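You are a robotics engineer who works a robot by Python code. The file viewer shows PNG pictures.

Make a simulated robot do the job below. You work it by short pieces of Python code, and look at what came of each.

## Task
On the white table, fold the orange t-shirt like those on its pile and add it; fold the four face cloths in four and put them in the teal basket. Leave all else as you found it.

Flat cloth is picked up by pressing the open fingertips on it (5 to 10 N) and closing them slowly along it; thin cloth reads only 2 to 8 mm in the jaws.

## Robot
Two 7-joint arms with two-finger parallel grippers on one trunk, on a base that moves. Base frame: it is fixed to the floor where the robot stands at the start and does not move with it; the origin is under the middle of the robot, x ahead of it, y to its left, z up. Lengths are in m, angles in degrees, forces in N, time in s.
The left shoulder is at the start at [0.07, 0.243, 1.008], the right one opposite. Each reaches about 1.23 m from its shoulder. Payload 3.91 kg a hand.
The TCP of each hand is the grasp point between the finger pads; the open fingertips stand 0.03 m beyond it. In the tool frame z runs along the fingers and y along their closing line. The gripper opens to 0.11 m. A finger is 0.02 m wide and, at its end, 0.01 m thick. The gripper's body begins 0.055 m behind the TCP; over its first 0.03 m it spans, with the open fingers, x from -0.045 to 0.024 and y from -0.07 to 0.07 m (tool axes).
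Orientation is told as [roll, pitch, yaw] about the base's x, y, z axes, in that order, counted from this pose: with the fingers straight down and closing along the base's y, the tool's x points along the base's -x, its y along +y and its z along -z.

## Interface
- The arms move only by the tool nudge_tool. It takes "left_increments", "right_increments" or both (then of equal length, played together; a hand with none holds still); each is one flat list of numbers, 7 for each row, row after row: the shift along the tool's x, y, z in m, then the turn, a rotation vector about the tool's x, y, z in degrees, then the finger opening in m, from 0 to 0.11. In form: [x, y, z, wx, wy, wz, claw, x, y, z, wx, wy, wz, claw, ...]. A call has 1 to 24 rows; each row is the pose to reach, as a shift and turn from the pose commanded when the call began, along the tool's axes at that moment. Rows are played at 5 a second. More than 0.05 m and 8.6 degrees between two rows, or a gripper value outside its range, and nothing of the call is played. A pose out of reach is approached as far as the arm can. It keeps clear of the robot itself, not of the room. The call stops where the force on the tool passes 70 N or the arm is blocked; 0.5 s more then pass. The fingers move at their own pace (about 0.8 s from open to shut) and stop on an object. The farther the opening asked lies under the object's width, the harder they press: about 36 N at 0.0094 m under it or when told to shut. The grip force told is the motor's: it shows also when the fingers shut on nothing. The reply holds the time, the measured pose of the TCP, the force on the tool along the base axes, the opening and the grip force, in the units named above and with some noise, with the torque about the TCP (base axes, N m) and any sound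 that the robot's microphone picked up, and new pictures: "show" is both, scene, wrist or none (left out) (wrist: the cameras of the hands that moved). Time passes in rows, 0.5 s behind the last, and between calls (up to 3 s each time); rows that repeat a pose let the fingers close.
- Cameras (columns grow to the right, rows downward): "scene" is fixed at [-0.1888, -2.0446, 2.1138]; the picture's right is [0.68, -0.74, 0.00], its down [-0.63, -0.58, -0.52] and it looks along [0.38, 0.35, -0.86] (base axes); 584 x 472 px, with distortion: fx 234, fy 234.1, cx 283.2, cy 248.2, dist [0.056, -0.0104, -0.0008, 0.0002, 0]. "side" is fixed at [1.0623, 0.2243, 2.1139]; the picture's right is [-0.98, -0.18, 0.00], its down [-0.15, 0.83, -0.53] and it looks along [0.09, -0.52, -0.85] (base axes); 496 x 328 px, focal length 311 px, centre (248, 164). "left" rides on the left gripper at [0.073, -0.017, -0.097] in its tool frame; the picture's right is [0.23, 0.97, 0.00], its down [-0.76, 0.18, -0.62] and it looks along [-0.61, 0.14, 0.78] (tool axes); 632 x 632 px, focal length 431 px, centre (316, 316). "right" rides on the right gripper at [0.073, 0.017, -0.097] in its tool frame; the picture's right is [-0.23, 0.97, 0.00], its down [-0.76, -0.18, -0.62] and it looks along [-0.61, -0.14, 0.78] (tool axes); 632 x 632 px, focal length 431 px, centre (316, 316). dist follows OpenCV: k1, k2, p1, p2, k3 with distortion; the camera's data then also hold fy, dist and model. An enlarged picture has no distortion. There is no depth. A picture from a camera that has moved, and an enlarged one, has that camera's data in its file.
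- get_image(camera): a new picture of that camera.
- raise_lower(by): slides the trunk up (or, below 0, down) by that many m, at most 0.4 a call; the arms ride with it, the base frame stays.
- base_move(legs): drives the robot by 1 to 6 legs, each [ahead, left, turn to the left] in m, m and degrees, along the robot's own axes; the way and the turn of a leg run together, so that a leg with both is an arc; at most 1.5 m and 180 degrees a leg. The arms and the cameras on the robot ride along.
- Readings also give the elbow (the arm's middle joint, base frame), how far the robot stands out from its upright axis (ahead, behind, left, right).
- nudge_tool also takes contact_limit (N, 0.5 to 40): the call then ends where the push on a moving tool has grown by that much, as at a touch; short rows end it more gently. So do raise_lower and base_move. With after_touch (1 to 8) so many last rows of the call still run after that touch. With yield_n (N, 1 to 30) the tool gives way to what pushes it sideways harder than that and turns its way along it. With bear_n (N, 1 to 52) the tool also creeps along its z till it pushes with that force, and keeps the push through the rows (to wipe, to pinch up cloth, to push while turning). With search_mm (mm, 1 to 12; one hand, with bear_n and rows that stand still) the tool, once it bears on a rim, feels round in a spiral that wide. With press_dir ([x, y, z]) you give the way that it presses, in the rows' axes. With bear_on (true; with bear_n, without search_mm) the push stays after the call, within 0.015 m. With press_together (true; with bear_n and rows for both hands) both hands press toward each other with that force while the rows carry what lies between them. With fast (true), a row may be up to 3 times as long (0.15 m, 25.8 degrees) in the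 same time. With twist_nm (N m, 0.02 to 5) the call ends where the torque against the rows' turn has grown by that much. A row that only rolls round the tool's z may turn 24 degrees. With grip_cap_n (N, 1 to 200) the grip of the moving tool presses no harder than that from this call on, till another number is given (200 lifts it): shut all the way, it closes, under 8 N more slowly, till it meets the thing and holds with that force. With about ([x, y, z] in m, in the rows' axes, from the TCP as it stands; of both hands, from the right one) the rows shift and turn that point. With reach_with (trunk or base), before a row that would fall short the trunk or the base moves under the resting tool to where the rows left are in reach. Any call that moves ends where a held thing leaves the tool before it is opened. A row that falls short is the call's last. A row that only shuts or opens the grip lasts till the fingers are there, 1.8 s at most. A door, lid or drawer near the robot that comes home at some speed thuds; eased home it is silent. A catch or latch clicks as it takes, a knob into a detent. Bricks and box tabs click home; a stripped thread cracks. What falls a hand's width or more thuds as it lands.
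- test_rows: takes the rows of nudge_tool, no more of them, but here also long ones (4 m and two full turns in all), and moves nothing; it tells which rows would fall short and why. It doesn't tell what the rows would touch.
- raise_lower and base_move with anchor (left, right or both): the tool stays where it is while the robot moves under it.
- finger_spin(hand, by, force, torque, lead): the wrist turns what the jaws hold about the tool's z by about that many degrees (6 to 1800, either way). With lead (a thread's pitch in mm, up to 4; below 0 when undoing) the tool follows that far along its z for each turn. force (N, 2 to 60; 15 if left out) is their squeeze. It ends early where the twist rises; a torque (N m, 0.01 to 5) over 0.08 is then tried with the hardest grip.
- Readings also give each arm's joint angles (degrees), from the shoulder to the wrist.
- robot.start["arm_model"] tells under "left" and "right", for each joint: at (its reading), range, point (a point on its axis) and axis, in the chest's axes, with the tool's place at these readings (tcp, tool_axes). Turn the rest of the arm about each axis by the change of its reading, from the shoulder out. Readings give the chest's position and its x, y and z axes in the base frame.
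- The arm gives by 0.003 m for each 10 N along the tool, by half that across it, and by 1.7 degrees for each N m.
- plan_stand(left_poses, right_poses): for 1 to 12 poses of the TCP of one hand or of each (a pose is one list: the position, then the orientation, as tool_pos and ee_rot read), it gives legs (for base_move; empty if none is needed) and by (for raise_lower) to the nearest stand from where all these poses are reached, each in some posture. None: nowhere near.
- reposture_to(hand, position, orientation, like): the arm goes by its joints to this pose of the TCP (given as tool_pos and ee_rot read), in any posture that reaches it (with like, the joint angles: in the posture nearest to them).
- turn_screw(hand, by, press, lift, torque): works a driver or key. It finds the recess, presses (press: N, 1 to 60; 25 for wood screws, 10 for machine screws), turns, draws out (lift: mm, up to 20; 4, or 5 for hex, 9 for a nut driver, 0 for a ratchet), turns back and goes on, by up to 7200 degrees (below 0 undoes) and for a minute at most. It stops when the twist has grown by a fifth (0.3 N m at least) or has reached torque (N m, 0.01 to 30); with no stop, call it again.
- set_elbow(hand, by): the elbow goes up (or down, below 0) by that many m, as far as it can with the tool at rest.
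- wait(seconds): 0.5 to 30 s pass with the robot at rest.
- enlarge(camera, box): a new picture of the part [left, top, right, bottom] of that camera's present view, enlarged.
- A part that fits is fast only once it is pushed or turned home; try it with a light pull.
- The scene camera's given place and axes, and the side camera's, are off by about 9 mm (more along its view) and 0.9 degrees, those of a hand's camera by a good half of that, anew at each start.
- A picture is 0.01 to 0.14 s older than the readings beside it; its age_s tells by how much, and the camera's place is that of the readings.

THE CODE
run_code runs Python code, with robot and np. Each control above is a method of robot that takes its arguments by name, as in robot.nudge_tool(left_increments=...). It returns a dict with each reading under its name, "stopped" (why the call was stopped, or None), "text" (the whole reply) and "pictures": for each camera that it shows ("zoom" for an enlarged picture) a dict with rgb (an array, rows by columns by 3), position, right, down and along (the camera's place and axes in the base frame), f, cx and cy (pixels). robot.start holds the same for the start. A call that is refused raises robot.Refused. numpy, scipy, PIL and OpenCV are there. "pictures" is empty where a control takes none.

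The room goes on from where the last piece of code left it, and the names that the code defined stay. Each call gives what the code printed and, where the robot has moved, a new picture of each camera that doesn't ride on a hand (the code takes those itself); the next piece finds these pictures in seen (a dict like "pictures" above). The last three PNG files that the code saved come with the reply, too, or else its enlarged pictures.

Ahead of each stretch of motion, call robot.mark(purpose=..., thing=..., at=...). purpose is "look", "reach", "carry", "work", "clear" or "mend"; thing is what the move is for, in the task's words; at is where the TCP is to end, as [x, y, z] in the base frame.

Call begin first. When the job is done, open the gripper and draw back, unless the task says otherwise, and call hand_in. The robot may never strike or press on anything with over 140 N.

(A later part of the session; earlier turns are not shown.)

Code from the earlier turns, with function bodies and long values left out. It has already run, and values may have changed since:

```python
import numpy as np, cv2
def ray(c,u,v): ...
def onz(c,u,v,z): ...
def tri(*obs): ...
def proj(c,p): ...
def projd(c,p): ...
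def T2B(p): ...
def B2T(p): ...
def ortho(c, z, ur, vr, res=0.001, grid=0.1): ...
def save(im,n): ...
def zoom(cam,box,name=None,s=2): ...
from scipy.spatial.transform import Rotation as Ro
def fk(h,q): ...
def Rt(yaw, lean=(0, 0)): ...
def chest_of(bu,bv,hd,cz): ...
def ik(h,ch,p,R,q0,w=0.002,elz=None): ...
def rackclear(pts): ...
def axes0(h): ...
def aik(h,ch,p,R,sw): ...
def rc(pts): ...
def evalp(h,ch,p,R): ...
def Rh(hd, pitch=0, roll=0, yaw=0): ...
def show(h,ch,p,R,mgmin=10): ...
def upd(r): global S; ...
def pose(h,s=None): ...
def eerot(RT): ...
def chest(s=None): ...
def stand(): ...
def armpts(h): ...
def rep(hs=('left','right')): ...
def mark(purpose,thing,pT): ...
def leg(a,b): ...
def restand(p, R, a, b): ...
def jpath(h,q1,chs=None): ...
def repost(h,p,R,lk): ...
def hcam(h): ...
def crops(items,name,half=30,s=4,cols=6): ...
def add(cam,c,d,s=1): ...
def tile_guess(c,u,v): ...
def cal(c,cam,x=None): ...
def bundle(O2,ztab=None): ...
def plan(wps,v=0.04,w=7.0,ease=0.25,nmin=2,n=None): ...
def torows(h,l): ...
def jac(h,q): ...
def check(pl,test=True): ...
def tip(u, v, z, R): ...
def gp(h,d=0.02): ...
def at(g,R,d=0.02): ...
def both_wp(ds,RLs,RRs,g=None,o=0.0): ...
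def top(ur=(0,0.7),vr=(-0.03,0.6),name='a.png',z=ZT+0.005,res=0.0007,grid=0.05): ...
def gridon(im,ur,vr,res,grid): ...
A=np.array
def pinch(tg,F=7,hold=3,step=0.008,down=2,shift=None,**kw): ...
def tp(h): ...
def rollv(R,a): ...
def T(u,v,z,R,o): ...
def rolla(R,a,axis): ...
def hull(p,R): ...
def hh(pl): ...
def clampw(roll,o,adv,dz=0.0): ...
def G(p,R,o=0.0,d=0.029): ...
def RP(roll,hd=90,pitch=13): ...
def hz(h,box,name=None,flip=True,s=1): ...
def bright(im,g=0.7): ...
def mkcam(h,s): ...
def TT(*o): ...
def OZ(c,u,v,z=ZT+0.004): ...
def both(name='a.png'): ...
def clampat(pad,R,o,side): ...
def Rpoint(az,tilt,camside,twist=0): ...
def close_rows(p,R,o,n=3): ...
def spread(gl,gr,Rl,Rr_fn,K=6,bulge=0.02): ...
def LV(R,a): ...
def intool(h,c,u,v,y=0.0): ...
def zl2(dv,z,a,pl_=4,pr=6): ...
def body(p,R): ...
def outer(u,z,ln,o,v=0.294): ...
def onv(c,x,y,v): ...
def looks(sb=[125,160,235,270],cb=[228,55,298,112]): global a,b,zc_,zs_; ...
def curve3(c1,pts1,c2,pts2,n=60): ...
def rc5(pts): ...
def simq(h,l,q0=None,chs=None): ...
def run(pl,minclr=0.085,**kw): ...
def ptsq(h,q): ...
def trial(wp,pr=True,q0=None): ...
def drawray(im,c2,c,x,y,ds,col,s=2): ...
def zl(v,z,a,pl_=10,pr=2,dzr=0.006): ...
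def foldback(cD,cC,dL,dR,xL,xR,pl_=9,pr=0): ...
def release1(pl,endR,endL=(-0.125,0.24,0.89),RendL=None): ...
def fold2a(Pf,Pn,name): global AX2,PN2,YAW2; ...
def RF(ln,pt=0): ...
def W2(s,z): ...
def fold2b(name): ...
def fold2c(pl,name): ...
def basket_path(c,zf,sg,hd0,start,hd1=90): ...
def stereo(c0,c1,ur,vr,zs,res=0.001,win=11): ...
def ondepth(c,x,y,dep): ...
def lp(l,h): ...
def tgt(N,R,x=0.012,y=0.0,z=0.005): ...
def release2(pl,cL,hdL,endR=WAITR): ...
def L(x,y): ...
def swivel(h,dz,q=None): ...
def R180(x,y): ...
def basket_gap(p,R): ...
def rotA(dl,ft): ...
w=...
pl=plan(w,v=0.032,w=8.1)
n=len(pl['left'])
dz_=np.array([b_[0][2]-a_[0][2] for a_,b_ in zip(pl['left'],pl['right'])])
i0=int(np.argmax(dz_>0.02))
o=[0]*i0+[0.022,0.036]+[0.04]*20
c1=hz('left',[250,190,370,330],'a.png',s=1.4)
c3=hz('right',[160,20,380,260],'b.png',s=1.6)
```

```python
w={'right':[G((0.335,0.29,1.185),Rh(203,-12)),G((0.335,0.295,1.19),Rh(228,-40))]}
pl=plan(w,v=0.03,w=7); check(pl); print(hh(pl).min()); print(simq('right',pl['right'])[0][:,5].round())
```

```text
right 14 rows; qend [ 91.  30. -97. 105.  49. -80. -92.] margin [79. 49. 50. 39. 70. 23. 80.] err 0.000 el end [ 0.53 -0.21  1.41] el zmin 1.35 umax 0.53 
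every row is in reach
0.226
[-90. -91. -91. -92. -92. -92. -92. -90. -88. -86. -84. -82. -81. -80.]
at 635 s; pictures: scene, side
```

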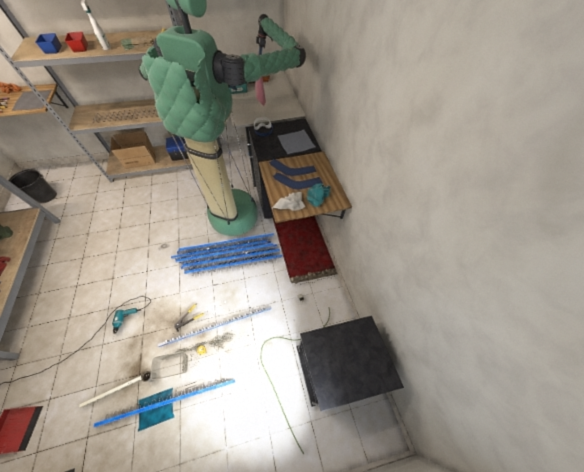

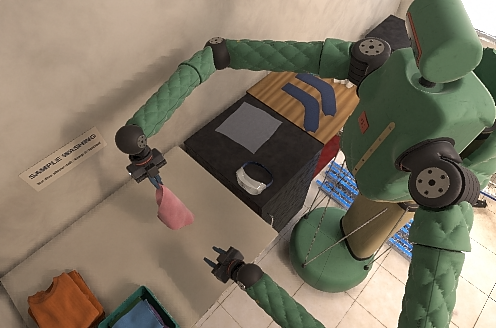

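```python
w={'right':[G((0.335,0.29,1.185),Rh(210,-15)),G((0.335,0.295,1.19),Rh(250,-45))]}
pl=plan(w,v=0.03,w=7); check(pl,False); assert hh(pl).min()>0.1
mark('work','pink face cloth',pl['right'][-1][0]); run(pl); rep(['right'])
```

```text
right 17 rows; qend [  88.   37.  -95.  109.   45.  -64. -110.] margin [81. 50. 52. 35. 70. 24. 62.] err 0.000 el end [ 0.56 -0.26  1.39] el zmin 1.35 umax 0.56 
right p [0.3277 0.2755 1.2105] z [ 0.24  0.66 -0.71] y [ 0.94 -0.34 -0.  ] open 0.0031 grip 13.3 F [-0.6  0.7 -0.8] q [  88.   37.  -95.  110.   44.  -65. -109.] el [ 0.56 -0.27  1.4 ] 
t 638.8 stopped None stand [-0.177 -0.397 55.6  ] chest z 1.4131 []
at 639 s; pictures: scene, side
```

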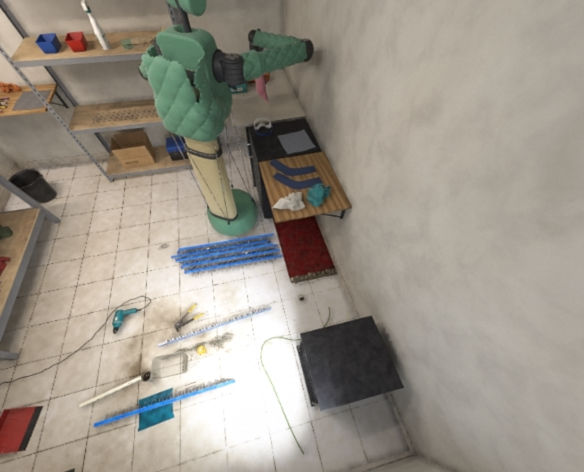

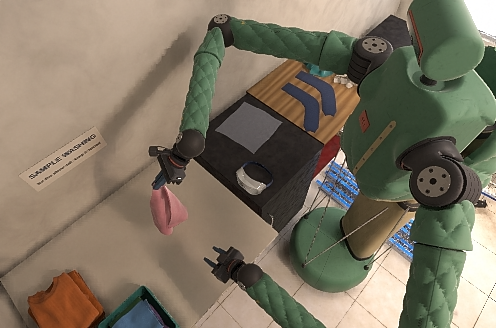

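```python
a,b=both('a.png'); c2=cal(zoom('side',[140,170,206,242],'b.png',s=3),'side'); c4=cal(zoom('scene',[232,55,290,112],'c.png',s=2),'scene')
```

```text
at 641 s; pictures: a.png, b.png, c.png
```

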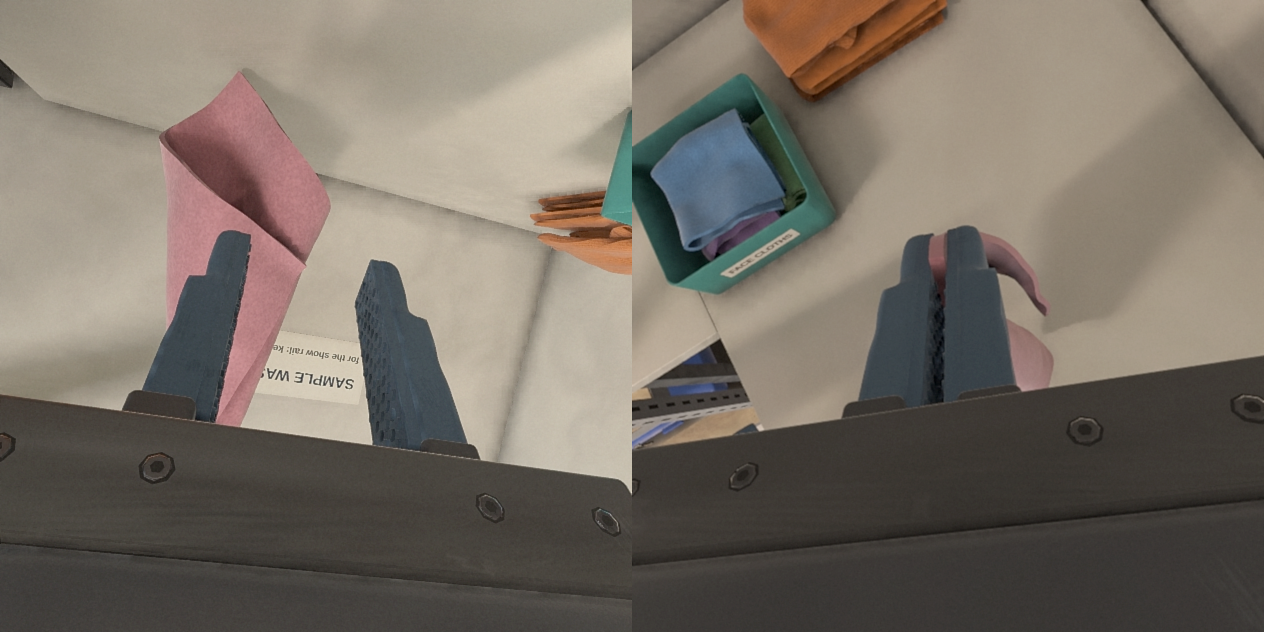

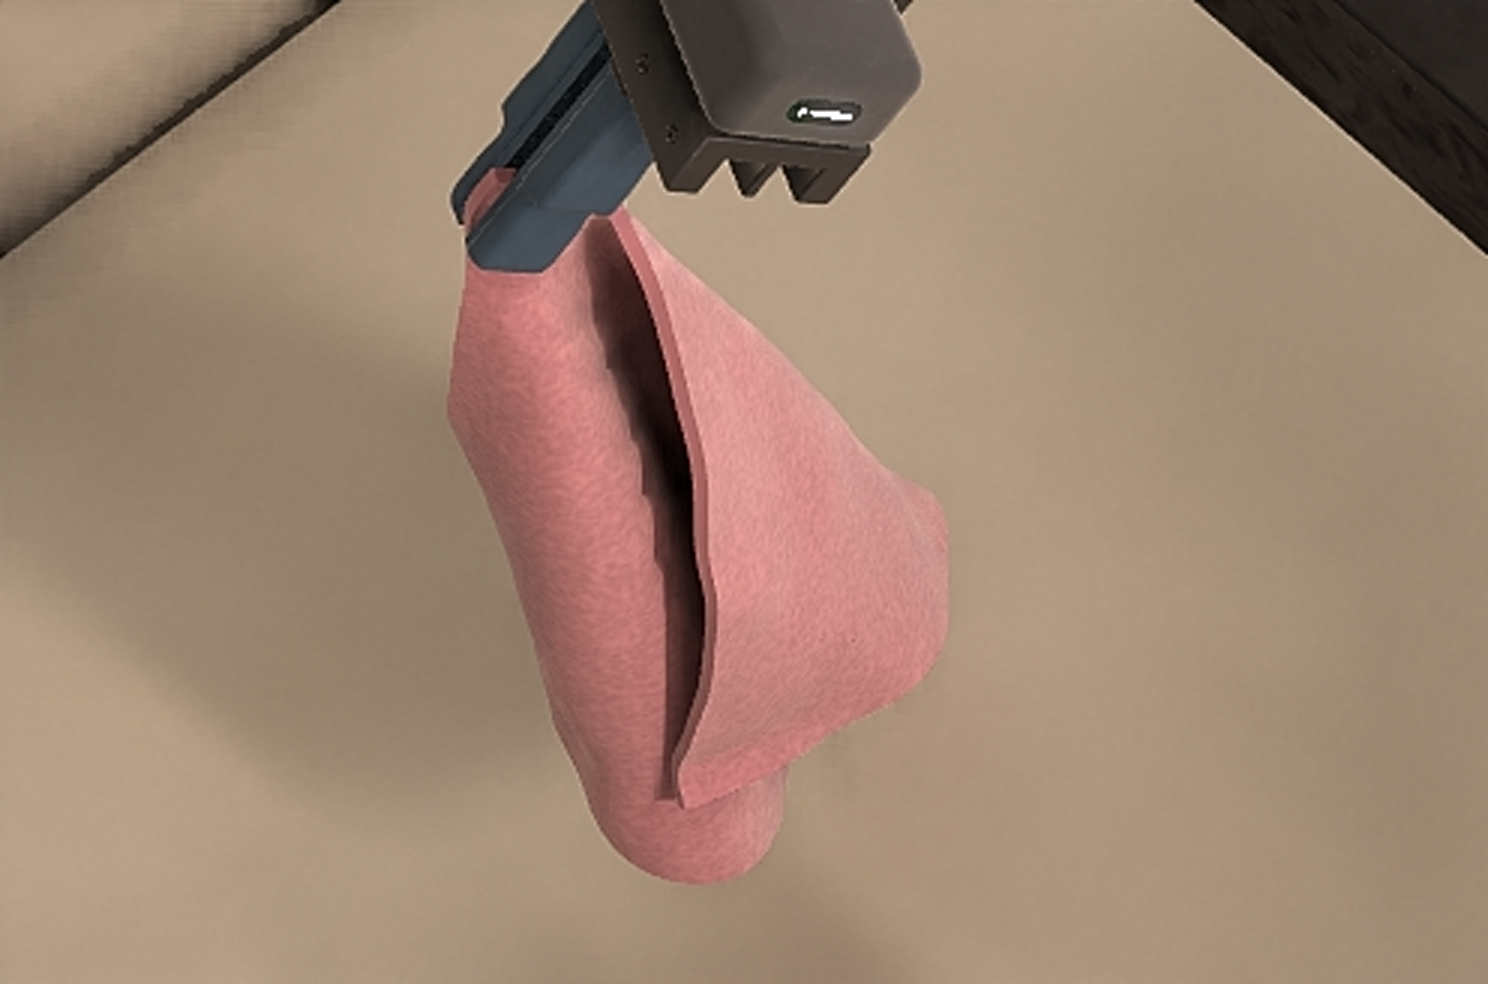

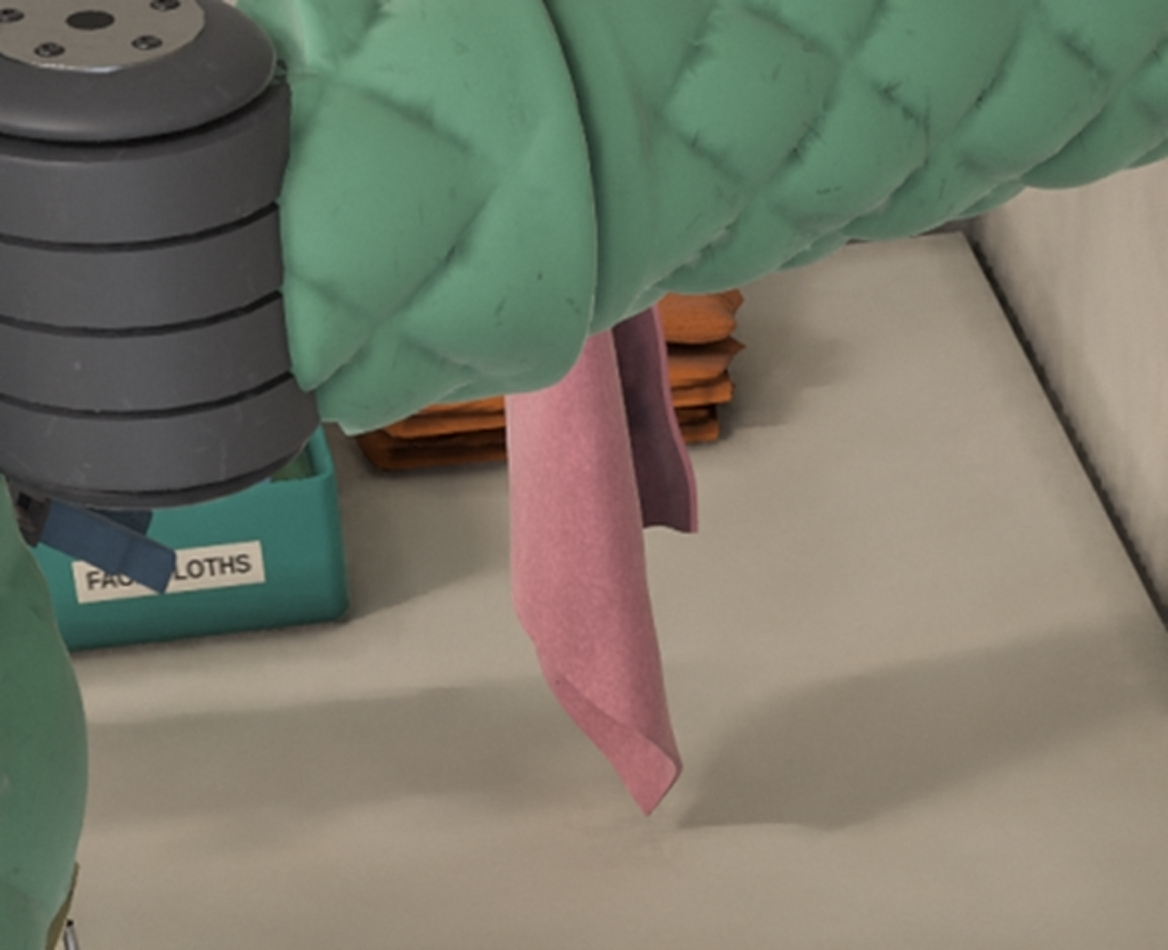

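```python
c1=hz('left',[210,170,370,330],'a.png',s=1.4); c2=cal(zoom('side',[145,185,196,240],'c.png',s=3),'side')
```

```text
at 644 s; pictures: a.png, c.png
```

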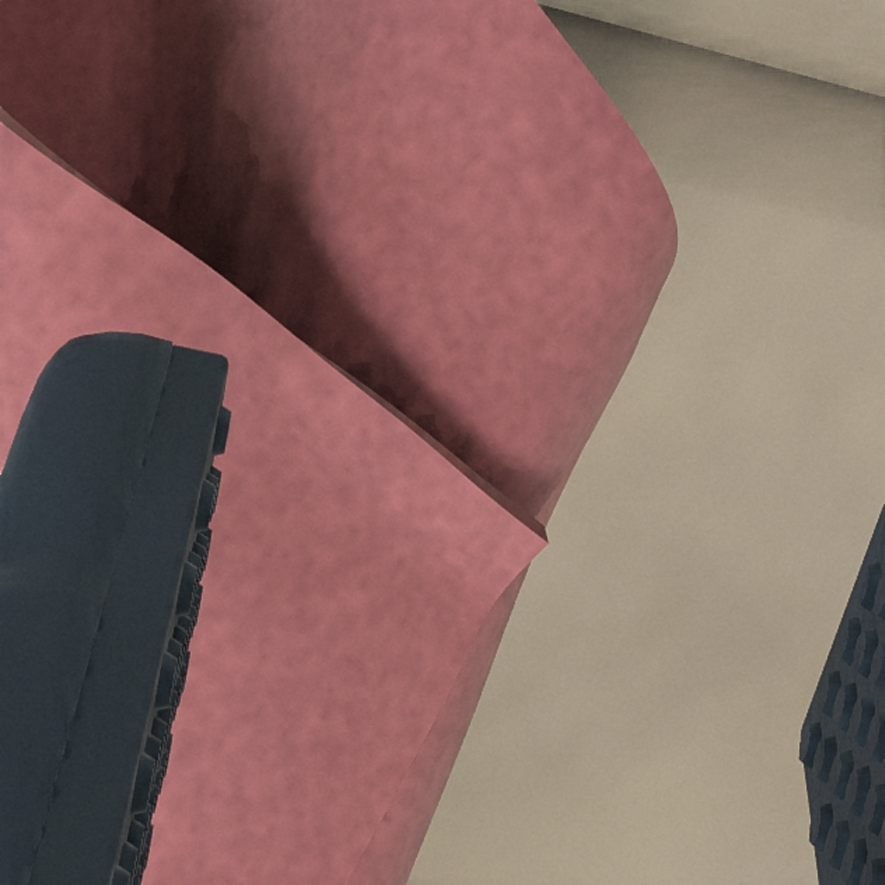

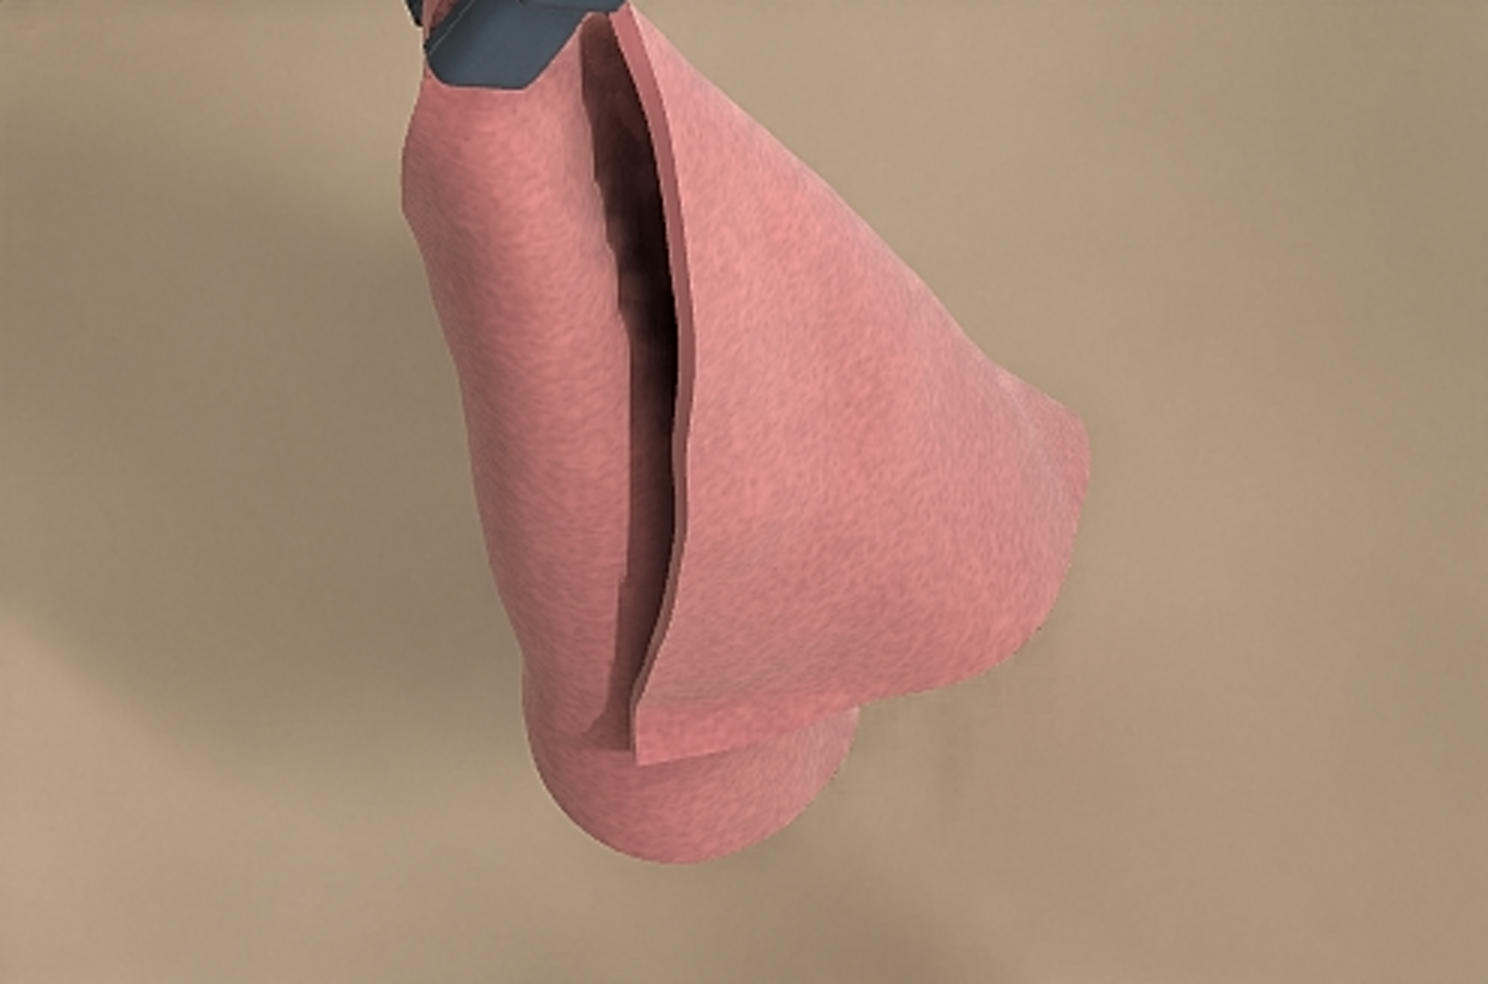

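```python
KN,e=TT((c1,548/1.4,543/1.4),(c2,638/3,765/3)); print(KN,e)
print('upright',curve3(c1,[(500/1.4,603/1.4),(440/1.4,715/1.4),(355/1.4,875/1.4)],c2,[(x/3,y/3) for x,y in [(638,765),(637,705),(665,630),(683,550),(688,450),(695,350),(685,230)]]))
print('lower',curve3(c1,[(440/1.4,447/1.4),(300/1.4,340/1.4),(130/1.4,215/1.4)],c2,[(x/3,y/3) for x,y in [(638,765),(730,750),(810,725),(860,705),(930,692),(1000,668),(1050,620)]]))
print('fold',TT((c1,677/1.4,235/1.4),(c2,640/3,855/3)),TT((c1,677/1.4,235/1.4),(c2,590/3,830/3)),TT((c1,677/1.4,235/1.4),(c2,690/3,862/3)))
```

```text
[0.3045 0.3441 0.9627] [0.0002, 0.0002]
upright [(array([0.3075, 0.3391, 0.9731]), 0.0), (array([0.3052, 0.3329, 0.9913]), 0.0001), (array([0.3005, 0.3239, 1.0167]), 0.0001)]
lower [(array([0.2954, 0.3229, 0.9524]), 0.0), (array([0.2898, 0.2995, 0.9423]), 0.0), (array([0.2799, 0.2732, 0.932 ]), 0.0)]
fold (array([0.3098, 0.3544, 0.9133]), [0.0012, 0.0012]) (array([0.3236, 0.3585, 0.9113]), [0.0011, 0.0011]) (array([0.2988, 0.3494, 0.9154]), [0.003, 0.003])
at 644 s; pictures: none, as the robot has not moved
```

```python
pR,RR=pose('right'); ftR=pR+RR[:,2]*0.029
def optn(dl,ft,pit=-45,pl_=66):
    K=A(ft)+Ro.from_euler('z',dl,degrees=True).apply(KN-ftR); hd=-109+dl; Rl=Rh(hd,pl_); pg=tgt(K,Rl,0.011,0,0.065)
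    g=pg+Rl[:,2]*0.029
    w={'right':[G(ftR+(A(ft)-ftR)*s,Rh(250+dl*s,pit)) for s in (0.6,1,1)],
       'left':[G((0.115,0.315,0.975),Rh(hd*0.3,52),0.032),G(g+A([-0.035,0.03,0.005]),Rh(hd*0.8,58),0.026),(pg,Rl,0.024)]}
    return K,Rl,w
for dl,ft in [(45,(0.32,0.22,1.19)),(55,(0.32,0.22,1.19)),(65,(0.32,0.22,1.19)),(55,(0.30,0.26,1.19))]:
    K,Rl,w=optn(dl,ft); pl=plan(w,v=0.03,w=7); print(dl,K.round(3)); check(pl,False); print(hh(pl).min())
    print(simq('left',pl['left'])[0][:,5].round(),simq('right',pl['right'])[0][:,5].round())
```

```text
45 [0.264 0.234 0.963]
right 14 rows; qend [  92.   48. -100.  112.   83.  -36. -173.] margin [78. 60. 46. 31. 81. 53. -1.] err 0.000 el end [ 0.59 -0.37  1.42] el zmin 1.40 umax 0.59 
left 14 rows; qend [ 59.  31. -76.  73. 133. -75. -94.] margin [107.  54.  60.  30.  31.  40.  78.] err 0.000 el end [-0.3   0.29  1.17] el zmin 1.17 umax -0.30 clr 0.10
0.161
[-24. -22. -20. -22. -29. -35. -42. -48. -54. -60. -66. -71. -74. -75.] [-62. -60. -56. -51. -46. -43. -41. -39. -37. -36. -36. -36. -36. -36.]
55 [0.262 0.224 0.963]
right 14 rows; qend [  91.   48.  -99.  108.   99.  -38. -195.] margin [ 78.  60.  47.  33.  65.  53. -23.] err 0.000 el end [ 0.59 -0.37  1.42] el zmin 1.40 umax 0.59 
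left 14 rows; qend [ 56.  35. -73.  81. 130. -64. -87.] margin [106.  58.  62.  30.  34.  51.  85.] err 0.000 el end [-0.35  0.28  1.16] el zmin 1.16 umax -0.35 clr 0.12
0.161
[-24. -23. -21. -21. -24. -29. -34. -40. -45. -51. -56. -60. -63. -64.] [-62. -59. -55. -50. -46. -41. -38. -37. -36. -37. -38. -38. -38. -38.]
65 [0.263 0.214 0.963]
right 14 rows; qend [  88.   47.  -95.  105.  110.  -43. -213.] margin [ 78.  60.  47.  33.  54.  53. -41.] err 0.000 el end [ 0.59 -0.36  1.4 ] el zmin 1.40 umax 0.59 
left 14 rows; qend [ 53.  38. -72.  89. 126. -53. -79.] margin [106.  61.  64.  30.  38.  62.  93.] err 0.000 el end [-0.39  0.27  1.15] el zmin 1.15 umax -0.39 clr 0.13
0.161
[-24. -23. -22. -21. -23. -25. -29. -33. -37. -41. -45. -49. -51. -53.] [-62. -59. -55. -50. -45. -41. -37. -36. -37. -40. -43. -43. -43. -43.]
55 [0.242 0.264 0.963]
right 14 rows; qend [  90.   43.  -98.  105.   97.  -38. -193.] margin [ 78.  60.  47.  34.  67.  53. -21.] err 0.000 el end [ 0.58 -0.32  1.41] el zmin 1.40 umax 0.58 
left 14 rows; qend [ 56.  36. -72.  78. 132. -68. -90.] margin [106.  59.  62.  30.  32.  47.  82.] err 0.000 el end [-0.36  0.28  1.17] el zmin 1.17 umax -0.36 clr 0.10
0.161
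[-24. -23. -21. -21. -24. -29. -34. -41. -47. -54. -60. -64. -66. -68.] [-62. -59. -55. -51. -46. -42. -39. -37. -36. -37. -38. -38. -38. -38.]
at 644 s; pictures: none, as the robot has not moved
```

```python
for dl,ft,pit in [(38,(0.30,0.15,1.19),-45),(38,(0.32,0.18,1.19),-45),(38,(0.28,0.16,1.19),-45),(46,(0.30,0.16,1.19),-36),(42,(0.30,0.16,1.19),-40)]:
    K,Rl,w=optn(dl,ft,pit); pl=plan(w,v=0.03,w=7); print(dl,ft,pit,K.round(3)); check(pl,False); print(hh(pl).min())
```

```text
38 (0.3, 0.15, 1.19) -45 [0.246 0.17  0.963]
right 15 rows; qend [  92.   54. -101.  123.   67.  -39. -153.] margin [78. 60. 46. 21. 97. 52. 19.] err 0.000 el end [ 0.6  -0.42  1.42] el zmin 1.40 umax 0.60 
left 15 rows; qend [ 59.  31. -78.  80. 132. -76. -94.] margin [107.  54.  60.  30.  32.  39.  78.] err 0.000 el end [-0.31  0.29  1.17] el zmin 1.17 umax -0.31 clr 0.11
0.161
38 (0.32, 0.18, 1.19) -45 [0.266 0.2   0.963]
right 15 rows; qend [  92.   52. -101.  118.   71.  -38. -157.] margin [78. 60. 46. 25. 93. 52. 15.] err 0.000 el end [ 0.6  -0.41  1.42] el zmin 1.40 umax 0.60 
left 15 rows; qend [ 60.  29. -77.  73. 133. -80. -96.] margin [107.  52.  60.  30.  31.  35.  76.] err 0.000 el end [-0.28  0.28  1.17] el zmin 1.17 umax -0.28 clr 0.11
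0.161
38 (0.28, 0.16, 1.19) -45 [0.226 0.18  0.963]
right 15 rows; qend [  92.   52. -100.  123.   65.  -40. -150.] margin [78. 60. 47. 20. 99. 52. 22.] err 0.000 el end [ 0.6  -0.4   1.42] el zmin 1.40 umax 0.60 
left 15 rows; qend [ 59.  33. -78.  81. 132. -77. -95.] margin [107.  56.  60.  30.  32.  38.  77.] err 0.000 el end [-0.33  0.29  1.17] el zmin 1.17 umax -0.33 clr 0.11
0.161
46 (0.3, 0.16, 1.19) -36 [0.244 0.173 0.963]
right 14 rows; qend [  92.   51.  -98.  118.   83.  -48. -171.] margin [78. 60. 49. 26. 81. 52.  1.] err 0.000 el end [ 0.6  -0.39  1.43] el zmin 1.40 umax 0.60 
left 14 rows; qend [ 57.  35. -76.  84. 131. -68. -90.] margin [107.  58.  61.  30.  33.  47.  82.] err 0.000 el end [-0.34  0.28  1.16] el zmin 1.16 umax -0.34 clr 0.12
0.159
42 (0.3, 0.16, 1.19) -40 [0.245 0.177 0.963]
right 14 rows; qend [  92.   52.  -99.  120.   77.  -44. -163.] margin [78. 60. 48. 24. 87. 52.  9.] err 0.000 el end [ 0.6  -0.4   1.42] el zmin 1.40 umax 0.60 
left 14 rows; qend [ 58.  33. -77.  81. 132. -73. -92.] margin [107.  56.  60.  30.  32.  42.  80.] err 0.000 el end [-0.33  0.29  1.17] el zmin 1.17 umax -0.33 clr 0.11
0.16
at 644 s; pictures: none, as the robot has not moved
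```

```python
dl,ft=39,(0.295,0.17,1.19)
K=A(ft)+Ro.from_euler('z',dl,degrees=True).apply(KN-ftR); Rl=Rh(-66,66); pg=tgt(K,Rl,0.011,0,0.07); g=pg+Rl[:,2]*0.029
w={'right':[G(ftR+(A(ft)-ftR)*s,Rh(250+dl*s,-45)) for s in (0.65,1,1)],
   'left':[G((0.12,0.30,0.975),Rh(-20,50),0.032),G(g+A([-0.035,0.03,0.005]),Rh(-53,57),0.026),(pg,Rl,0.024)]}
pl=plan(w,v=0.025,w=6); check(pl); print(simq('left',pl['left'])[0][:,5].round())
```

```text
right 17 rows; qend [  92.   52. -101.  121.   68.  -39. -154.] margin [78. 60. 46. 23. 96. 52. 18.] err 0.000 el end [ 0.6  -0.4   1.42] el zmin 1.40 umax 0.60 
left 17 rows; qend [ 57.  34. -75.  81. 131. -74. -92.] margin [106.  57.  62.  30.  33.  41.  80.] err 0.000 el end [-0.33  0.28  1.17] el zmin 1.17 umax -0.33 clr 0.12
every row is in reach
[-24. -23. -22. -22. -25. -30. -35. -40. -45. -49. -54. -59. -63. -67. -70. -73. -74.]
at 646 s; pictures: scene, side
```

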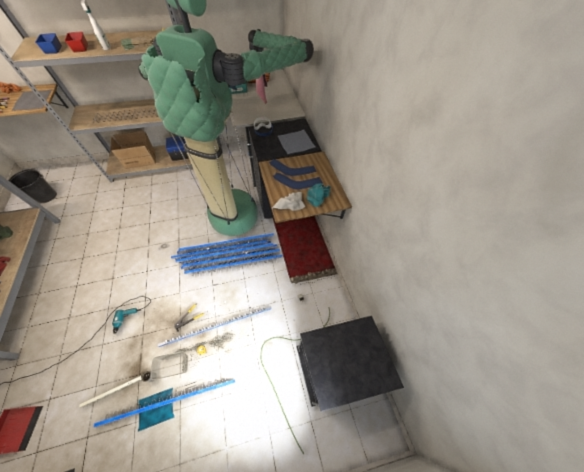

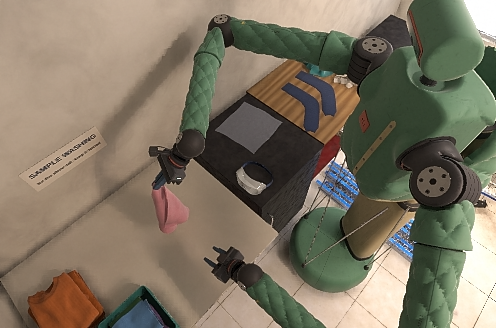

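```python
w['left'][0]=G((0.125,0.30,0.975),Rh(-18,44),0.032)
pl=plan(w,v=0.025,w=6); check(pl,False); print(simq('left',pl['left'])[0][:,5].round())
n=len(pl['left']); k=n//2+1
El=simq('left',pl['left'])[1]; Er=simq('right',pl['right'])[1]
mark('reach','pink face cloth',tgt(K,Rl)); run({h:l[:k] for h,l in pl.items()})
el,er=armpts('left')[3],armpts('right')[3]; print(el.round(3),El[k-1].round(3),er.round(3),Er[k-1].round(3))
if np.linalg.norm(el-El[k-1])<0.035 and er[0]<0.612: run({h:l[k:] for h,l in pl.items()})
rep(); print(rc5(armpts('left')))
```

```text
right 18 rows; qend [  92.   52. -101.  121.   68.  -39. -154.] margin [78. 60. 46. 23. 96. 52. 18.] err 0.000 el end [ 0.6  -0.4   1.42] el zmin 1.40 umax 0.60 
left 18 rows; qend [ 56.  33. -73.  81. 130. -75. -91.] margin [106.  56.  64.  30.  34.  40.  81.] err 0.000 el end [-0.33  0.28  1.16] el zmin 1.16 umax -0.33 clr 0.12
[-25. -25. -25. -26. -30. -34. -39. -41. -44. -48. -52. -56. -60. -65. -68. -71. -73. -75.]
[-0.475  0.287  1.214] [-0.468  0.291  1.219] [ 0.596 -0.388  1.413] [ 0.595 -0.386  1.415]
left p [0.2174 0.2433 1.0015] z [ 0.37 -0.83 -0.41] y [0.91 0.41 0.  ] open 0.0236 grip 0.1 F [ 2.2  1.4 -1. ] q [ 55.  34. -71.  83. 128. -75. -90.] el [-0.34  0.28  1.15] clr 0.17
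right p [0.3023 0.1508 1.2098] z [-0.23  0.67 -0.71] y [0.95 0.32 0.  ] open 0.0031 grip 13.3 F [-0.6  1.1 -0.3] q [  92.   52. -100.  122.   67.  -40. -153.] el [ 0.6  -0.4   1.42] 
t 652.0 stopped None stand [-0.177 -0.397 55.6  ] chest z 1.4133 []
0.14566099764717474
at 652 s; pictures: scene, side
```

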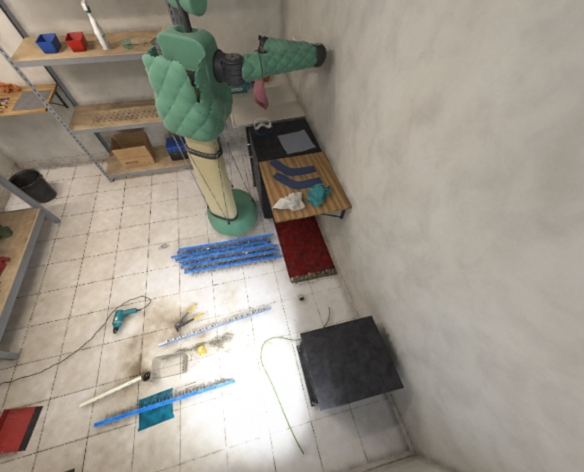

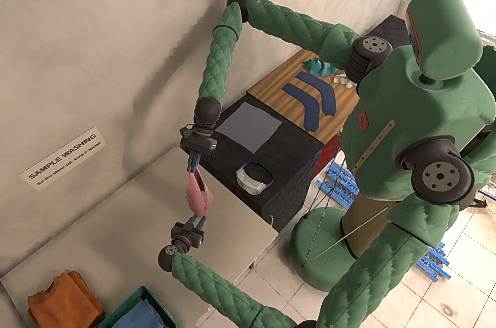

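```python
a,b=both('a.png'); c1=hz('left',[200,110,420,330],'b.png',s=1.4); c2=cal(zoom('side',[165,170,225,240],'c.png',s=3),'side')
```

```text
at 654 s; pictures: a.png, b.png, c.png
```

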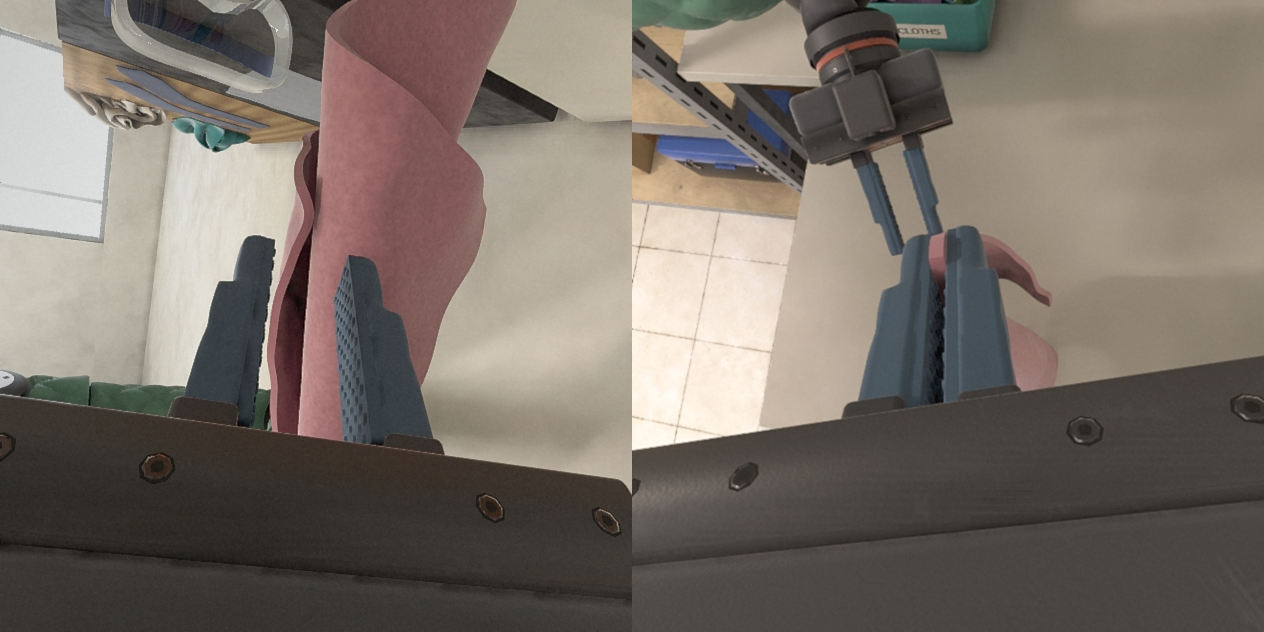

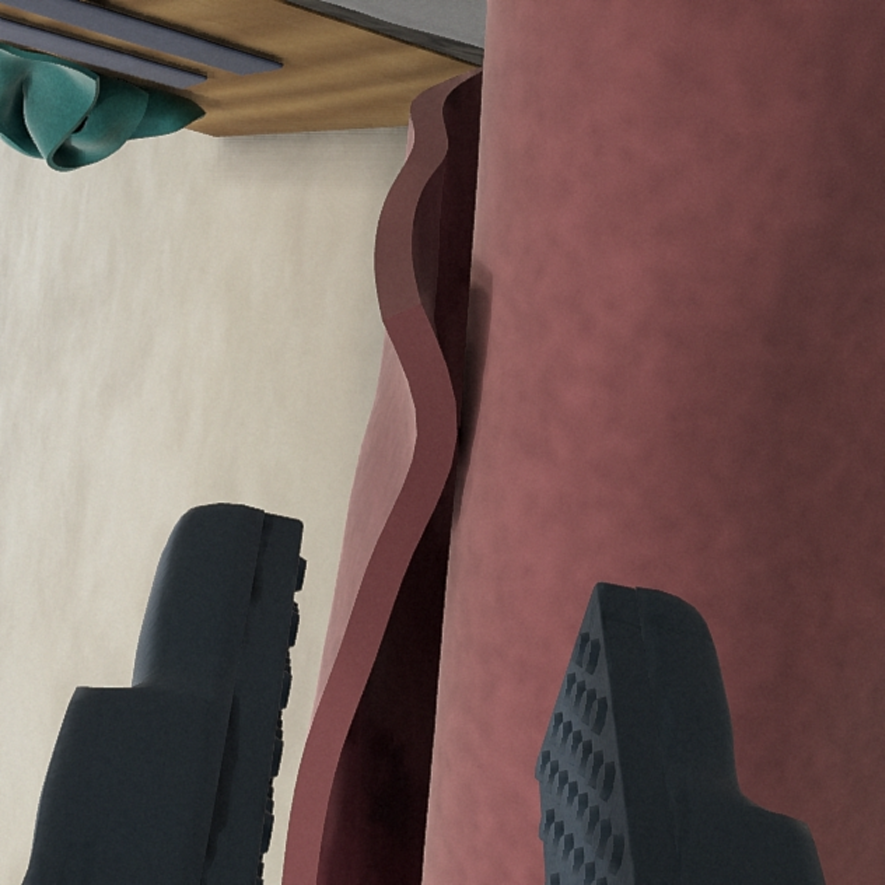

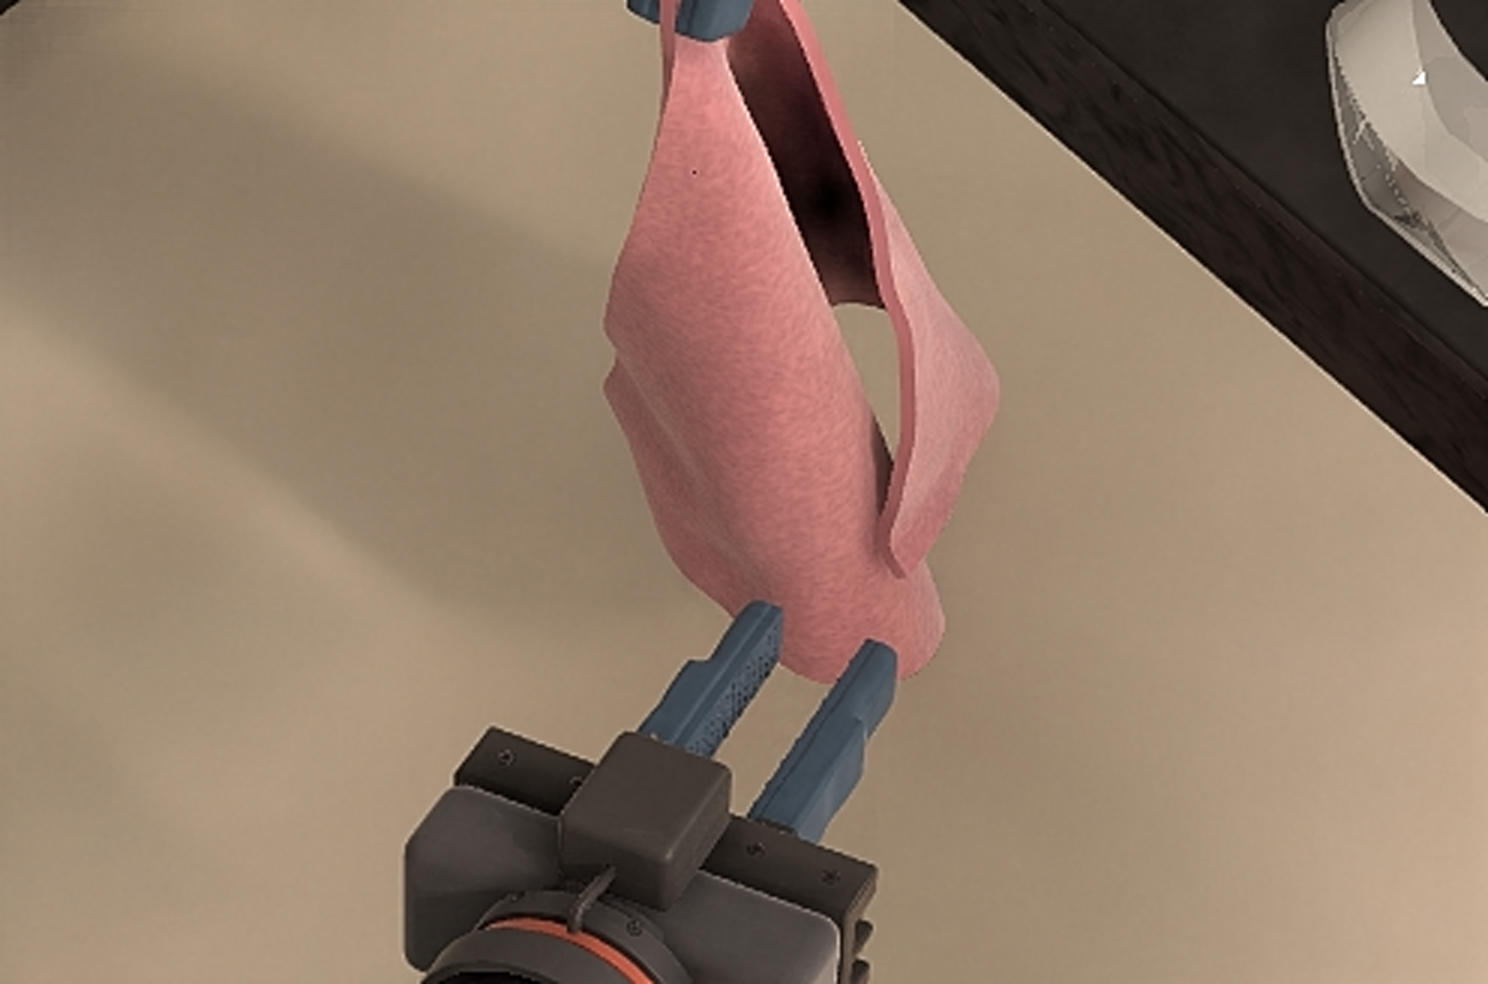

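```python
p,R=pose('left')
K2,e=TT((c1,403/1.4,312/1.4),(c2,902/3,574/3)); print(K2,e,R.T@(K2-p))
E2=[(x/3,y/3) for x,y in [(902,574),(886,540),(900,480),(908,420),(906,350),(885,280),(872,200),(830,100)]]
for q_,e in curve3(c1,[(436/1.4,430/1.4),(385/1.4,560/1.4),(338/1.4,700/1.4),(305/1.4,850/1.4)],c2,E2): print(q_,R.T@(q_-p),e)
print('lower')
for q_,e in curve3(c1,[(398/1.4,230/1.4),(428/1.4,140/1.4)],c2,[(x/3,y/3) for x,y in [(902,574),(930,560),(955,510),(975,450),(998,400)]]): print(q_,R.T@(q_-p),e)
print('fold silhouette')
for q_,e in curve3(c1,[(470/1.4,300/1.4),(455/1.4,500/1.4),(440/1.4,680/1.4),(425/1.4,860/1.4)],c2,[(x/3,y/3) for x,y in [(940,620),(915,560),(892,470),(865,400),(832,305),(790,210)]]): print(q_,R.T@(q_-p),e)
```

```text
[0.2403 0.1826 0.9622] [0.0016, 0.0016] [ 0.0094 -0.0039  0.0751]
[0.2448 0.183  0.9728] [-0.0008  0.0004  0.0721] 0.0
[0.2406 0.1854 0.987 ] [-0.0122 -0.0024  0.0628] 0.0
[0.2387 0.1843 1.0026] [-0.0266 -0.0045  0.0566] 0.0
[0.2476 0.1666 1.0252] [-0.0553 -0.0034  0.0655] 0.0
lower
[0.2497 0.157  0.9519] [ 0.0077 -0.0057  0.1042] 0.0004
[0.2534 0.1544 0.9412] [ 0.0159 -0.0034  0.1121] 0.0011
fold silhouette
[0.2515 0.1728 0.9584] [0.0074 0.0024 0.089 ] 0.0001
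[0.2563 0.17   0.9804] [-0.0145  0.0057  0.0842] 0.0001
[0.2599 0.169  1.002 ] [-0.0352  0.0087  0.0775] 0.0001
[0.2635 0.1685 1.0251] [-0.057   0.0119  0.0698] 0.0
at 654 s; pictures: none, as the robot has not moved
```

```python
Rz=Ro.from_euler('z',39,degrees=True)
for q_ in [(0.3075,0.3391,0.9731),(0.3052,0.3329,0.9913),(0.3005,0.3239,1.0167),(0.2954,0.3229,0.9524),(0.2898,0.2995,0.9423),(0.3098,0.3544,0.9133)]:
    print((R.T@Rz.apply(A(q_)-KN)).round(4))
def attz(h,c,u,v,z):
    o,d=ray(c,u,v); o2=B2T(o); d2=B2T(o+d)-o2; p,R=pose(h); ol=R.T@(o2-p); dl=R.T@d2
    return (ol+dl*(z-ol[2])/dl[2]).round(4)
c1=hz('left',[200,110,420,330],'b.png',s=1.4); c2=cal(zoom('side',[185,190,225,230],'c.png',s=3),'side'); c4=cal(zoom('scene',[240,70,275,110],'a.png',s=2),'scene')
```

```text
[-0.0111  0.0042 -0.0005]
[-0.0304  0.0037 -0.002 ]
[-0.0577  0.0016 -0.0033]
[ 0.0001 -0.0033  0.025 ]
[-0.0005 -0.0027  0.0511]
[0.0497 0.0022 0.0098]
at 655 s; pictures: b.png, c.png, a.png
```

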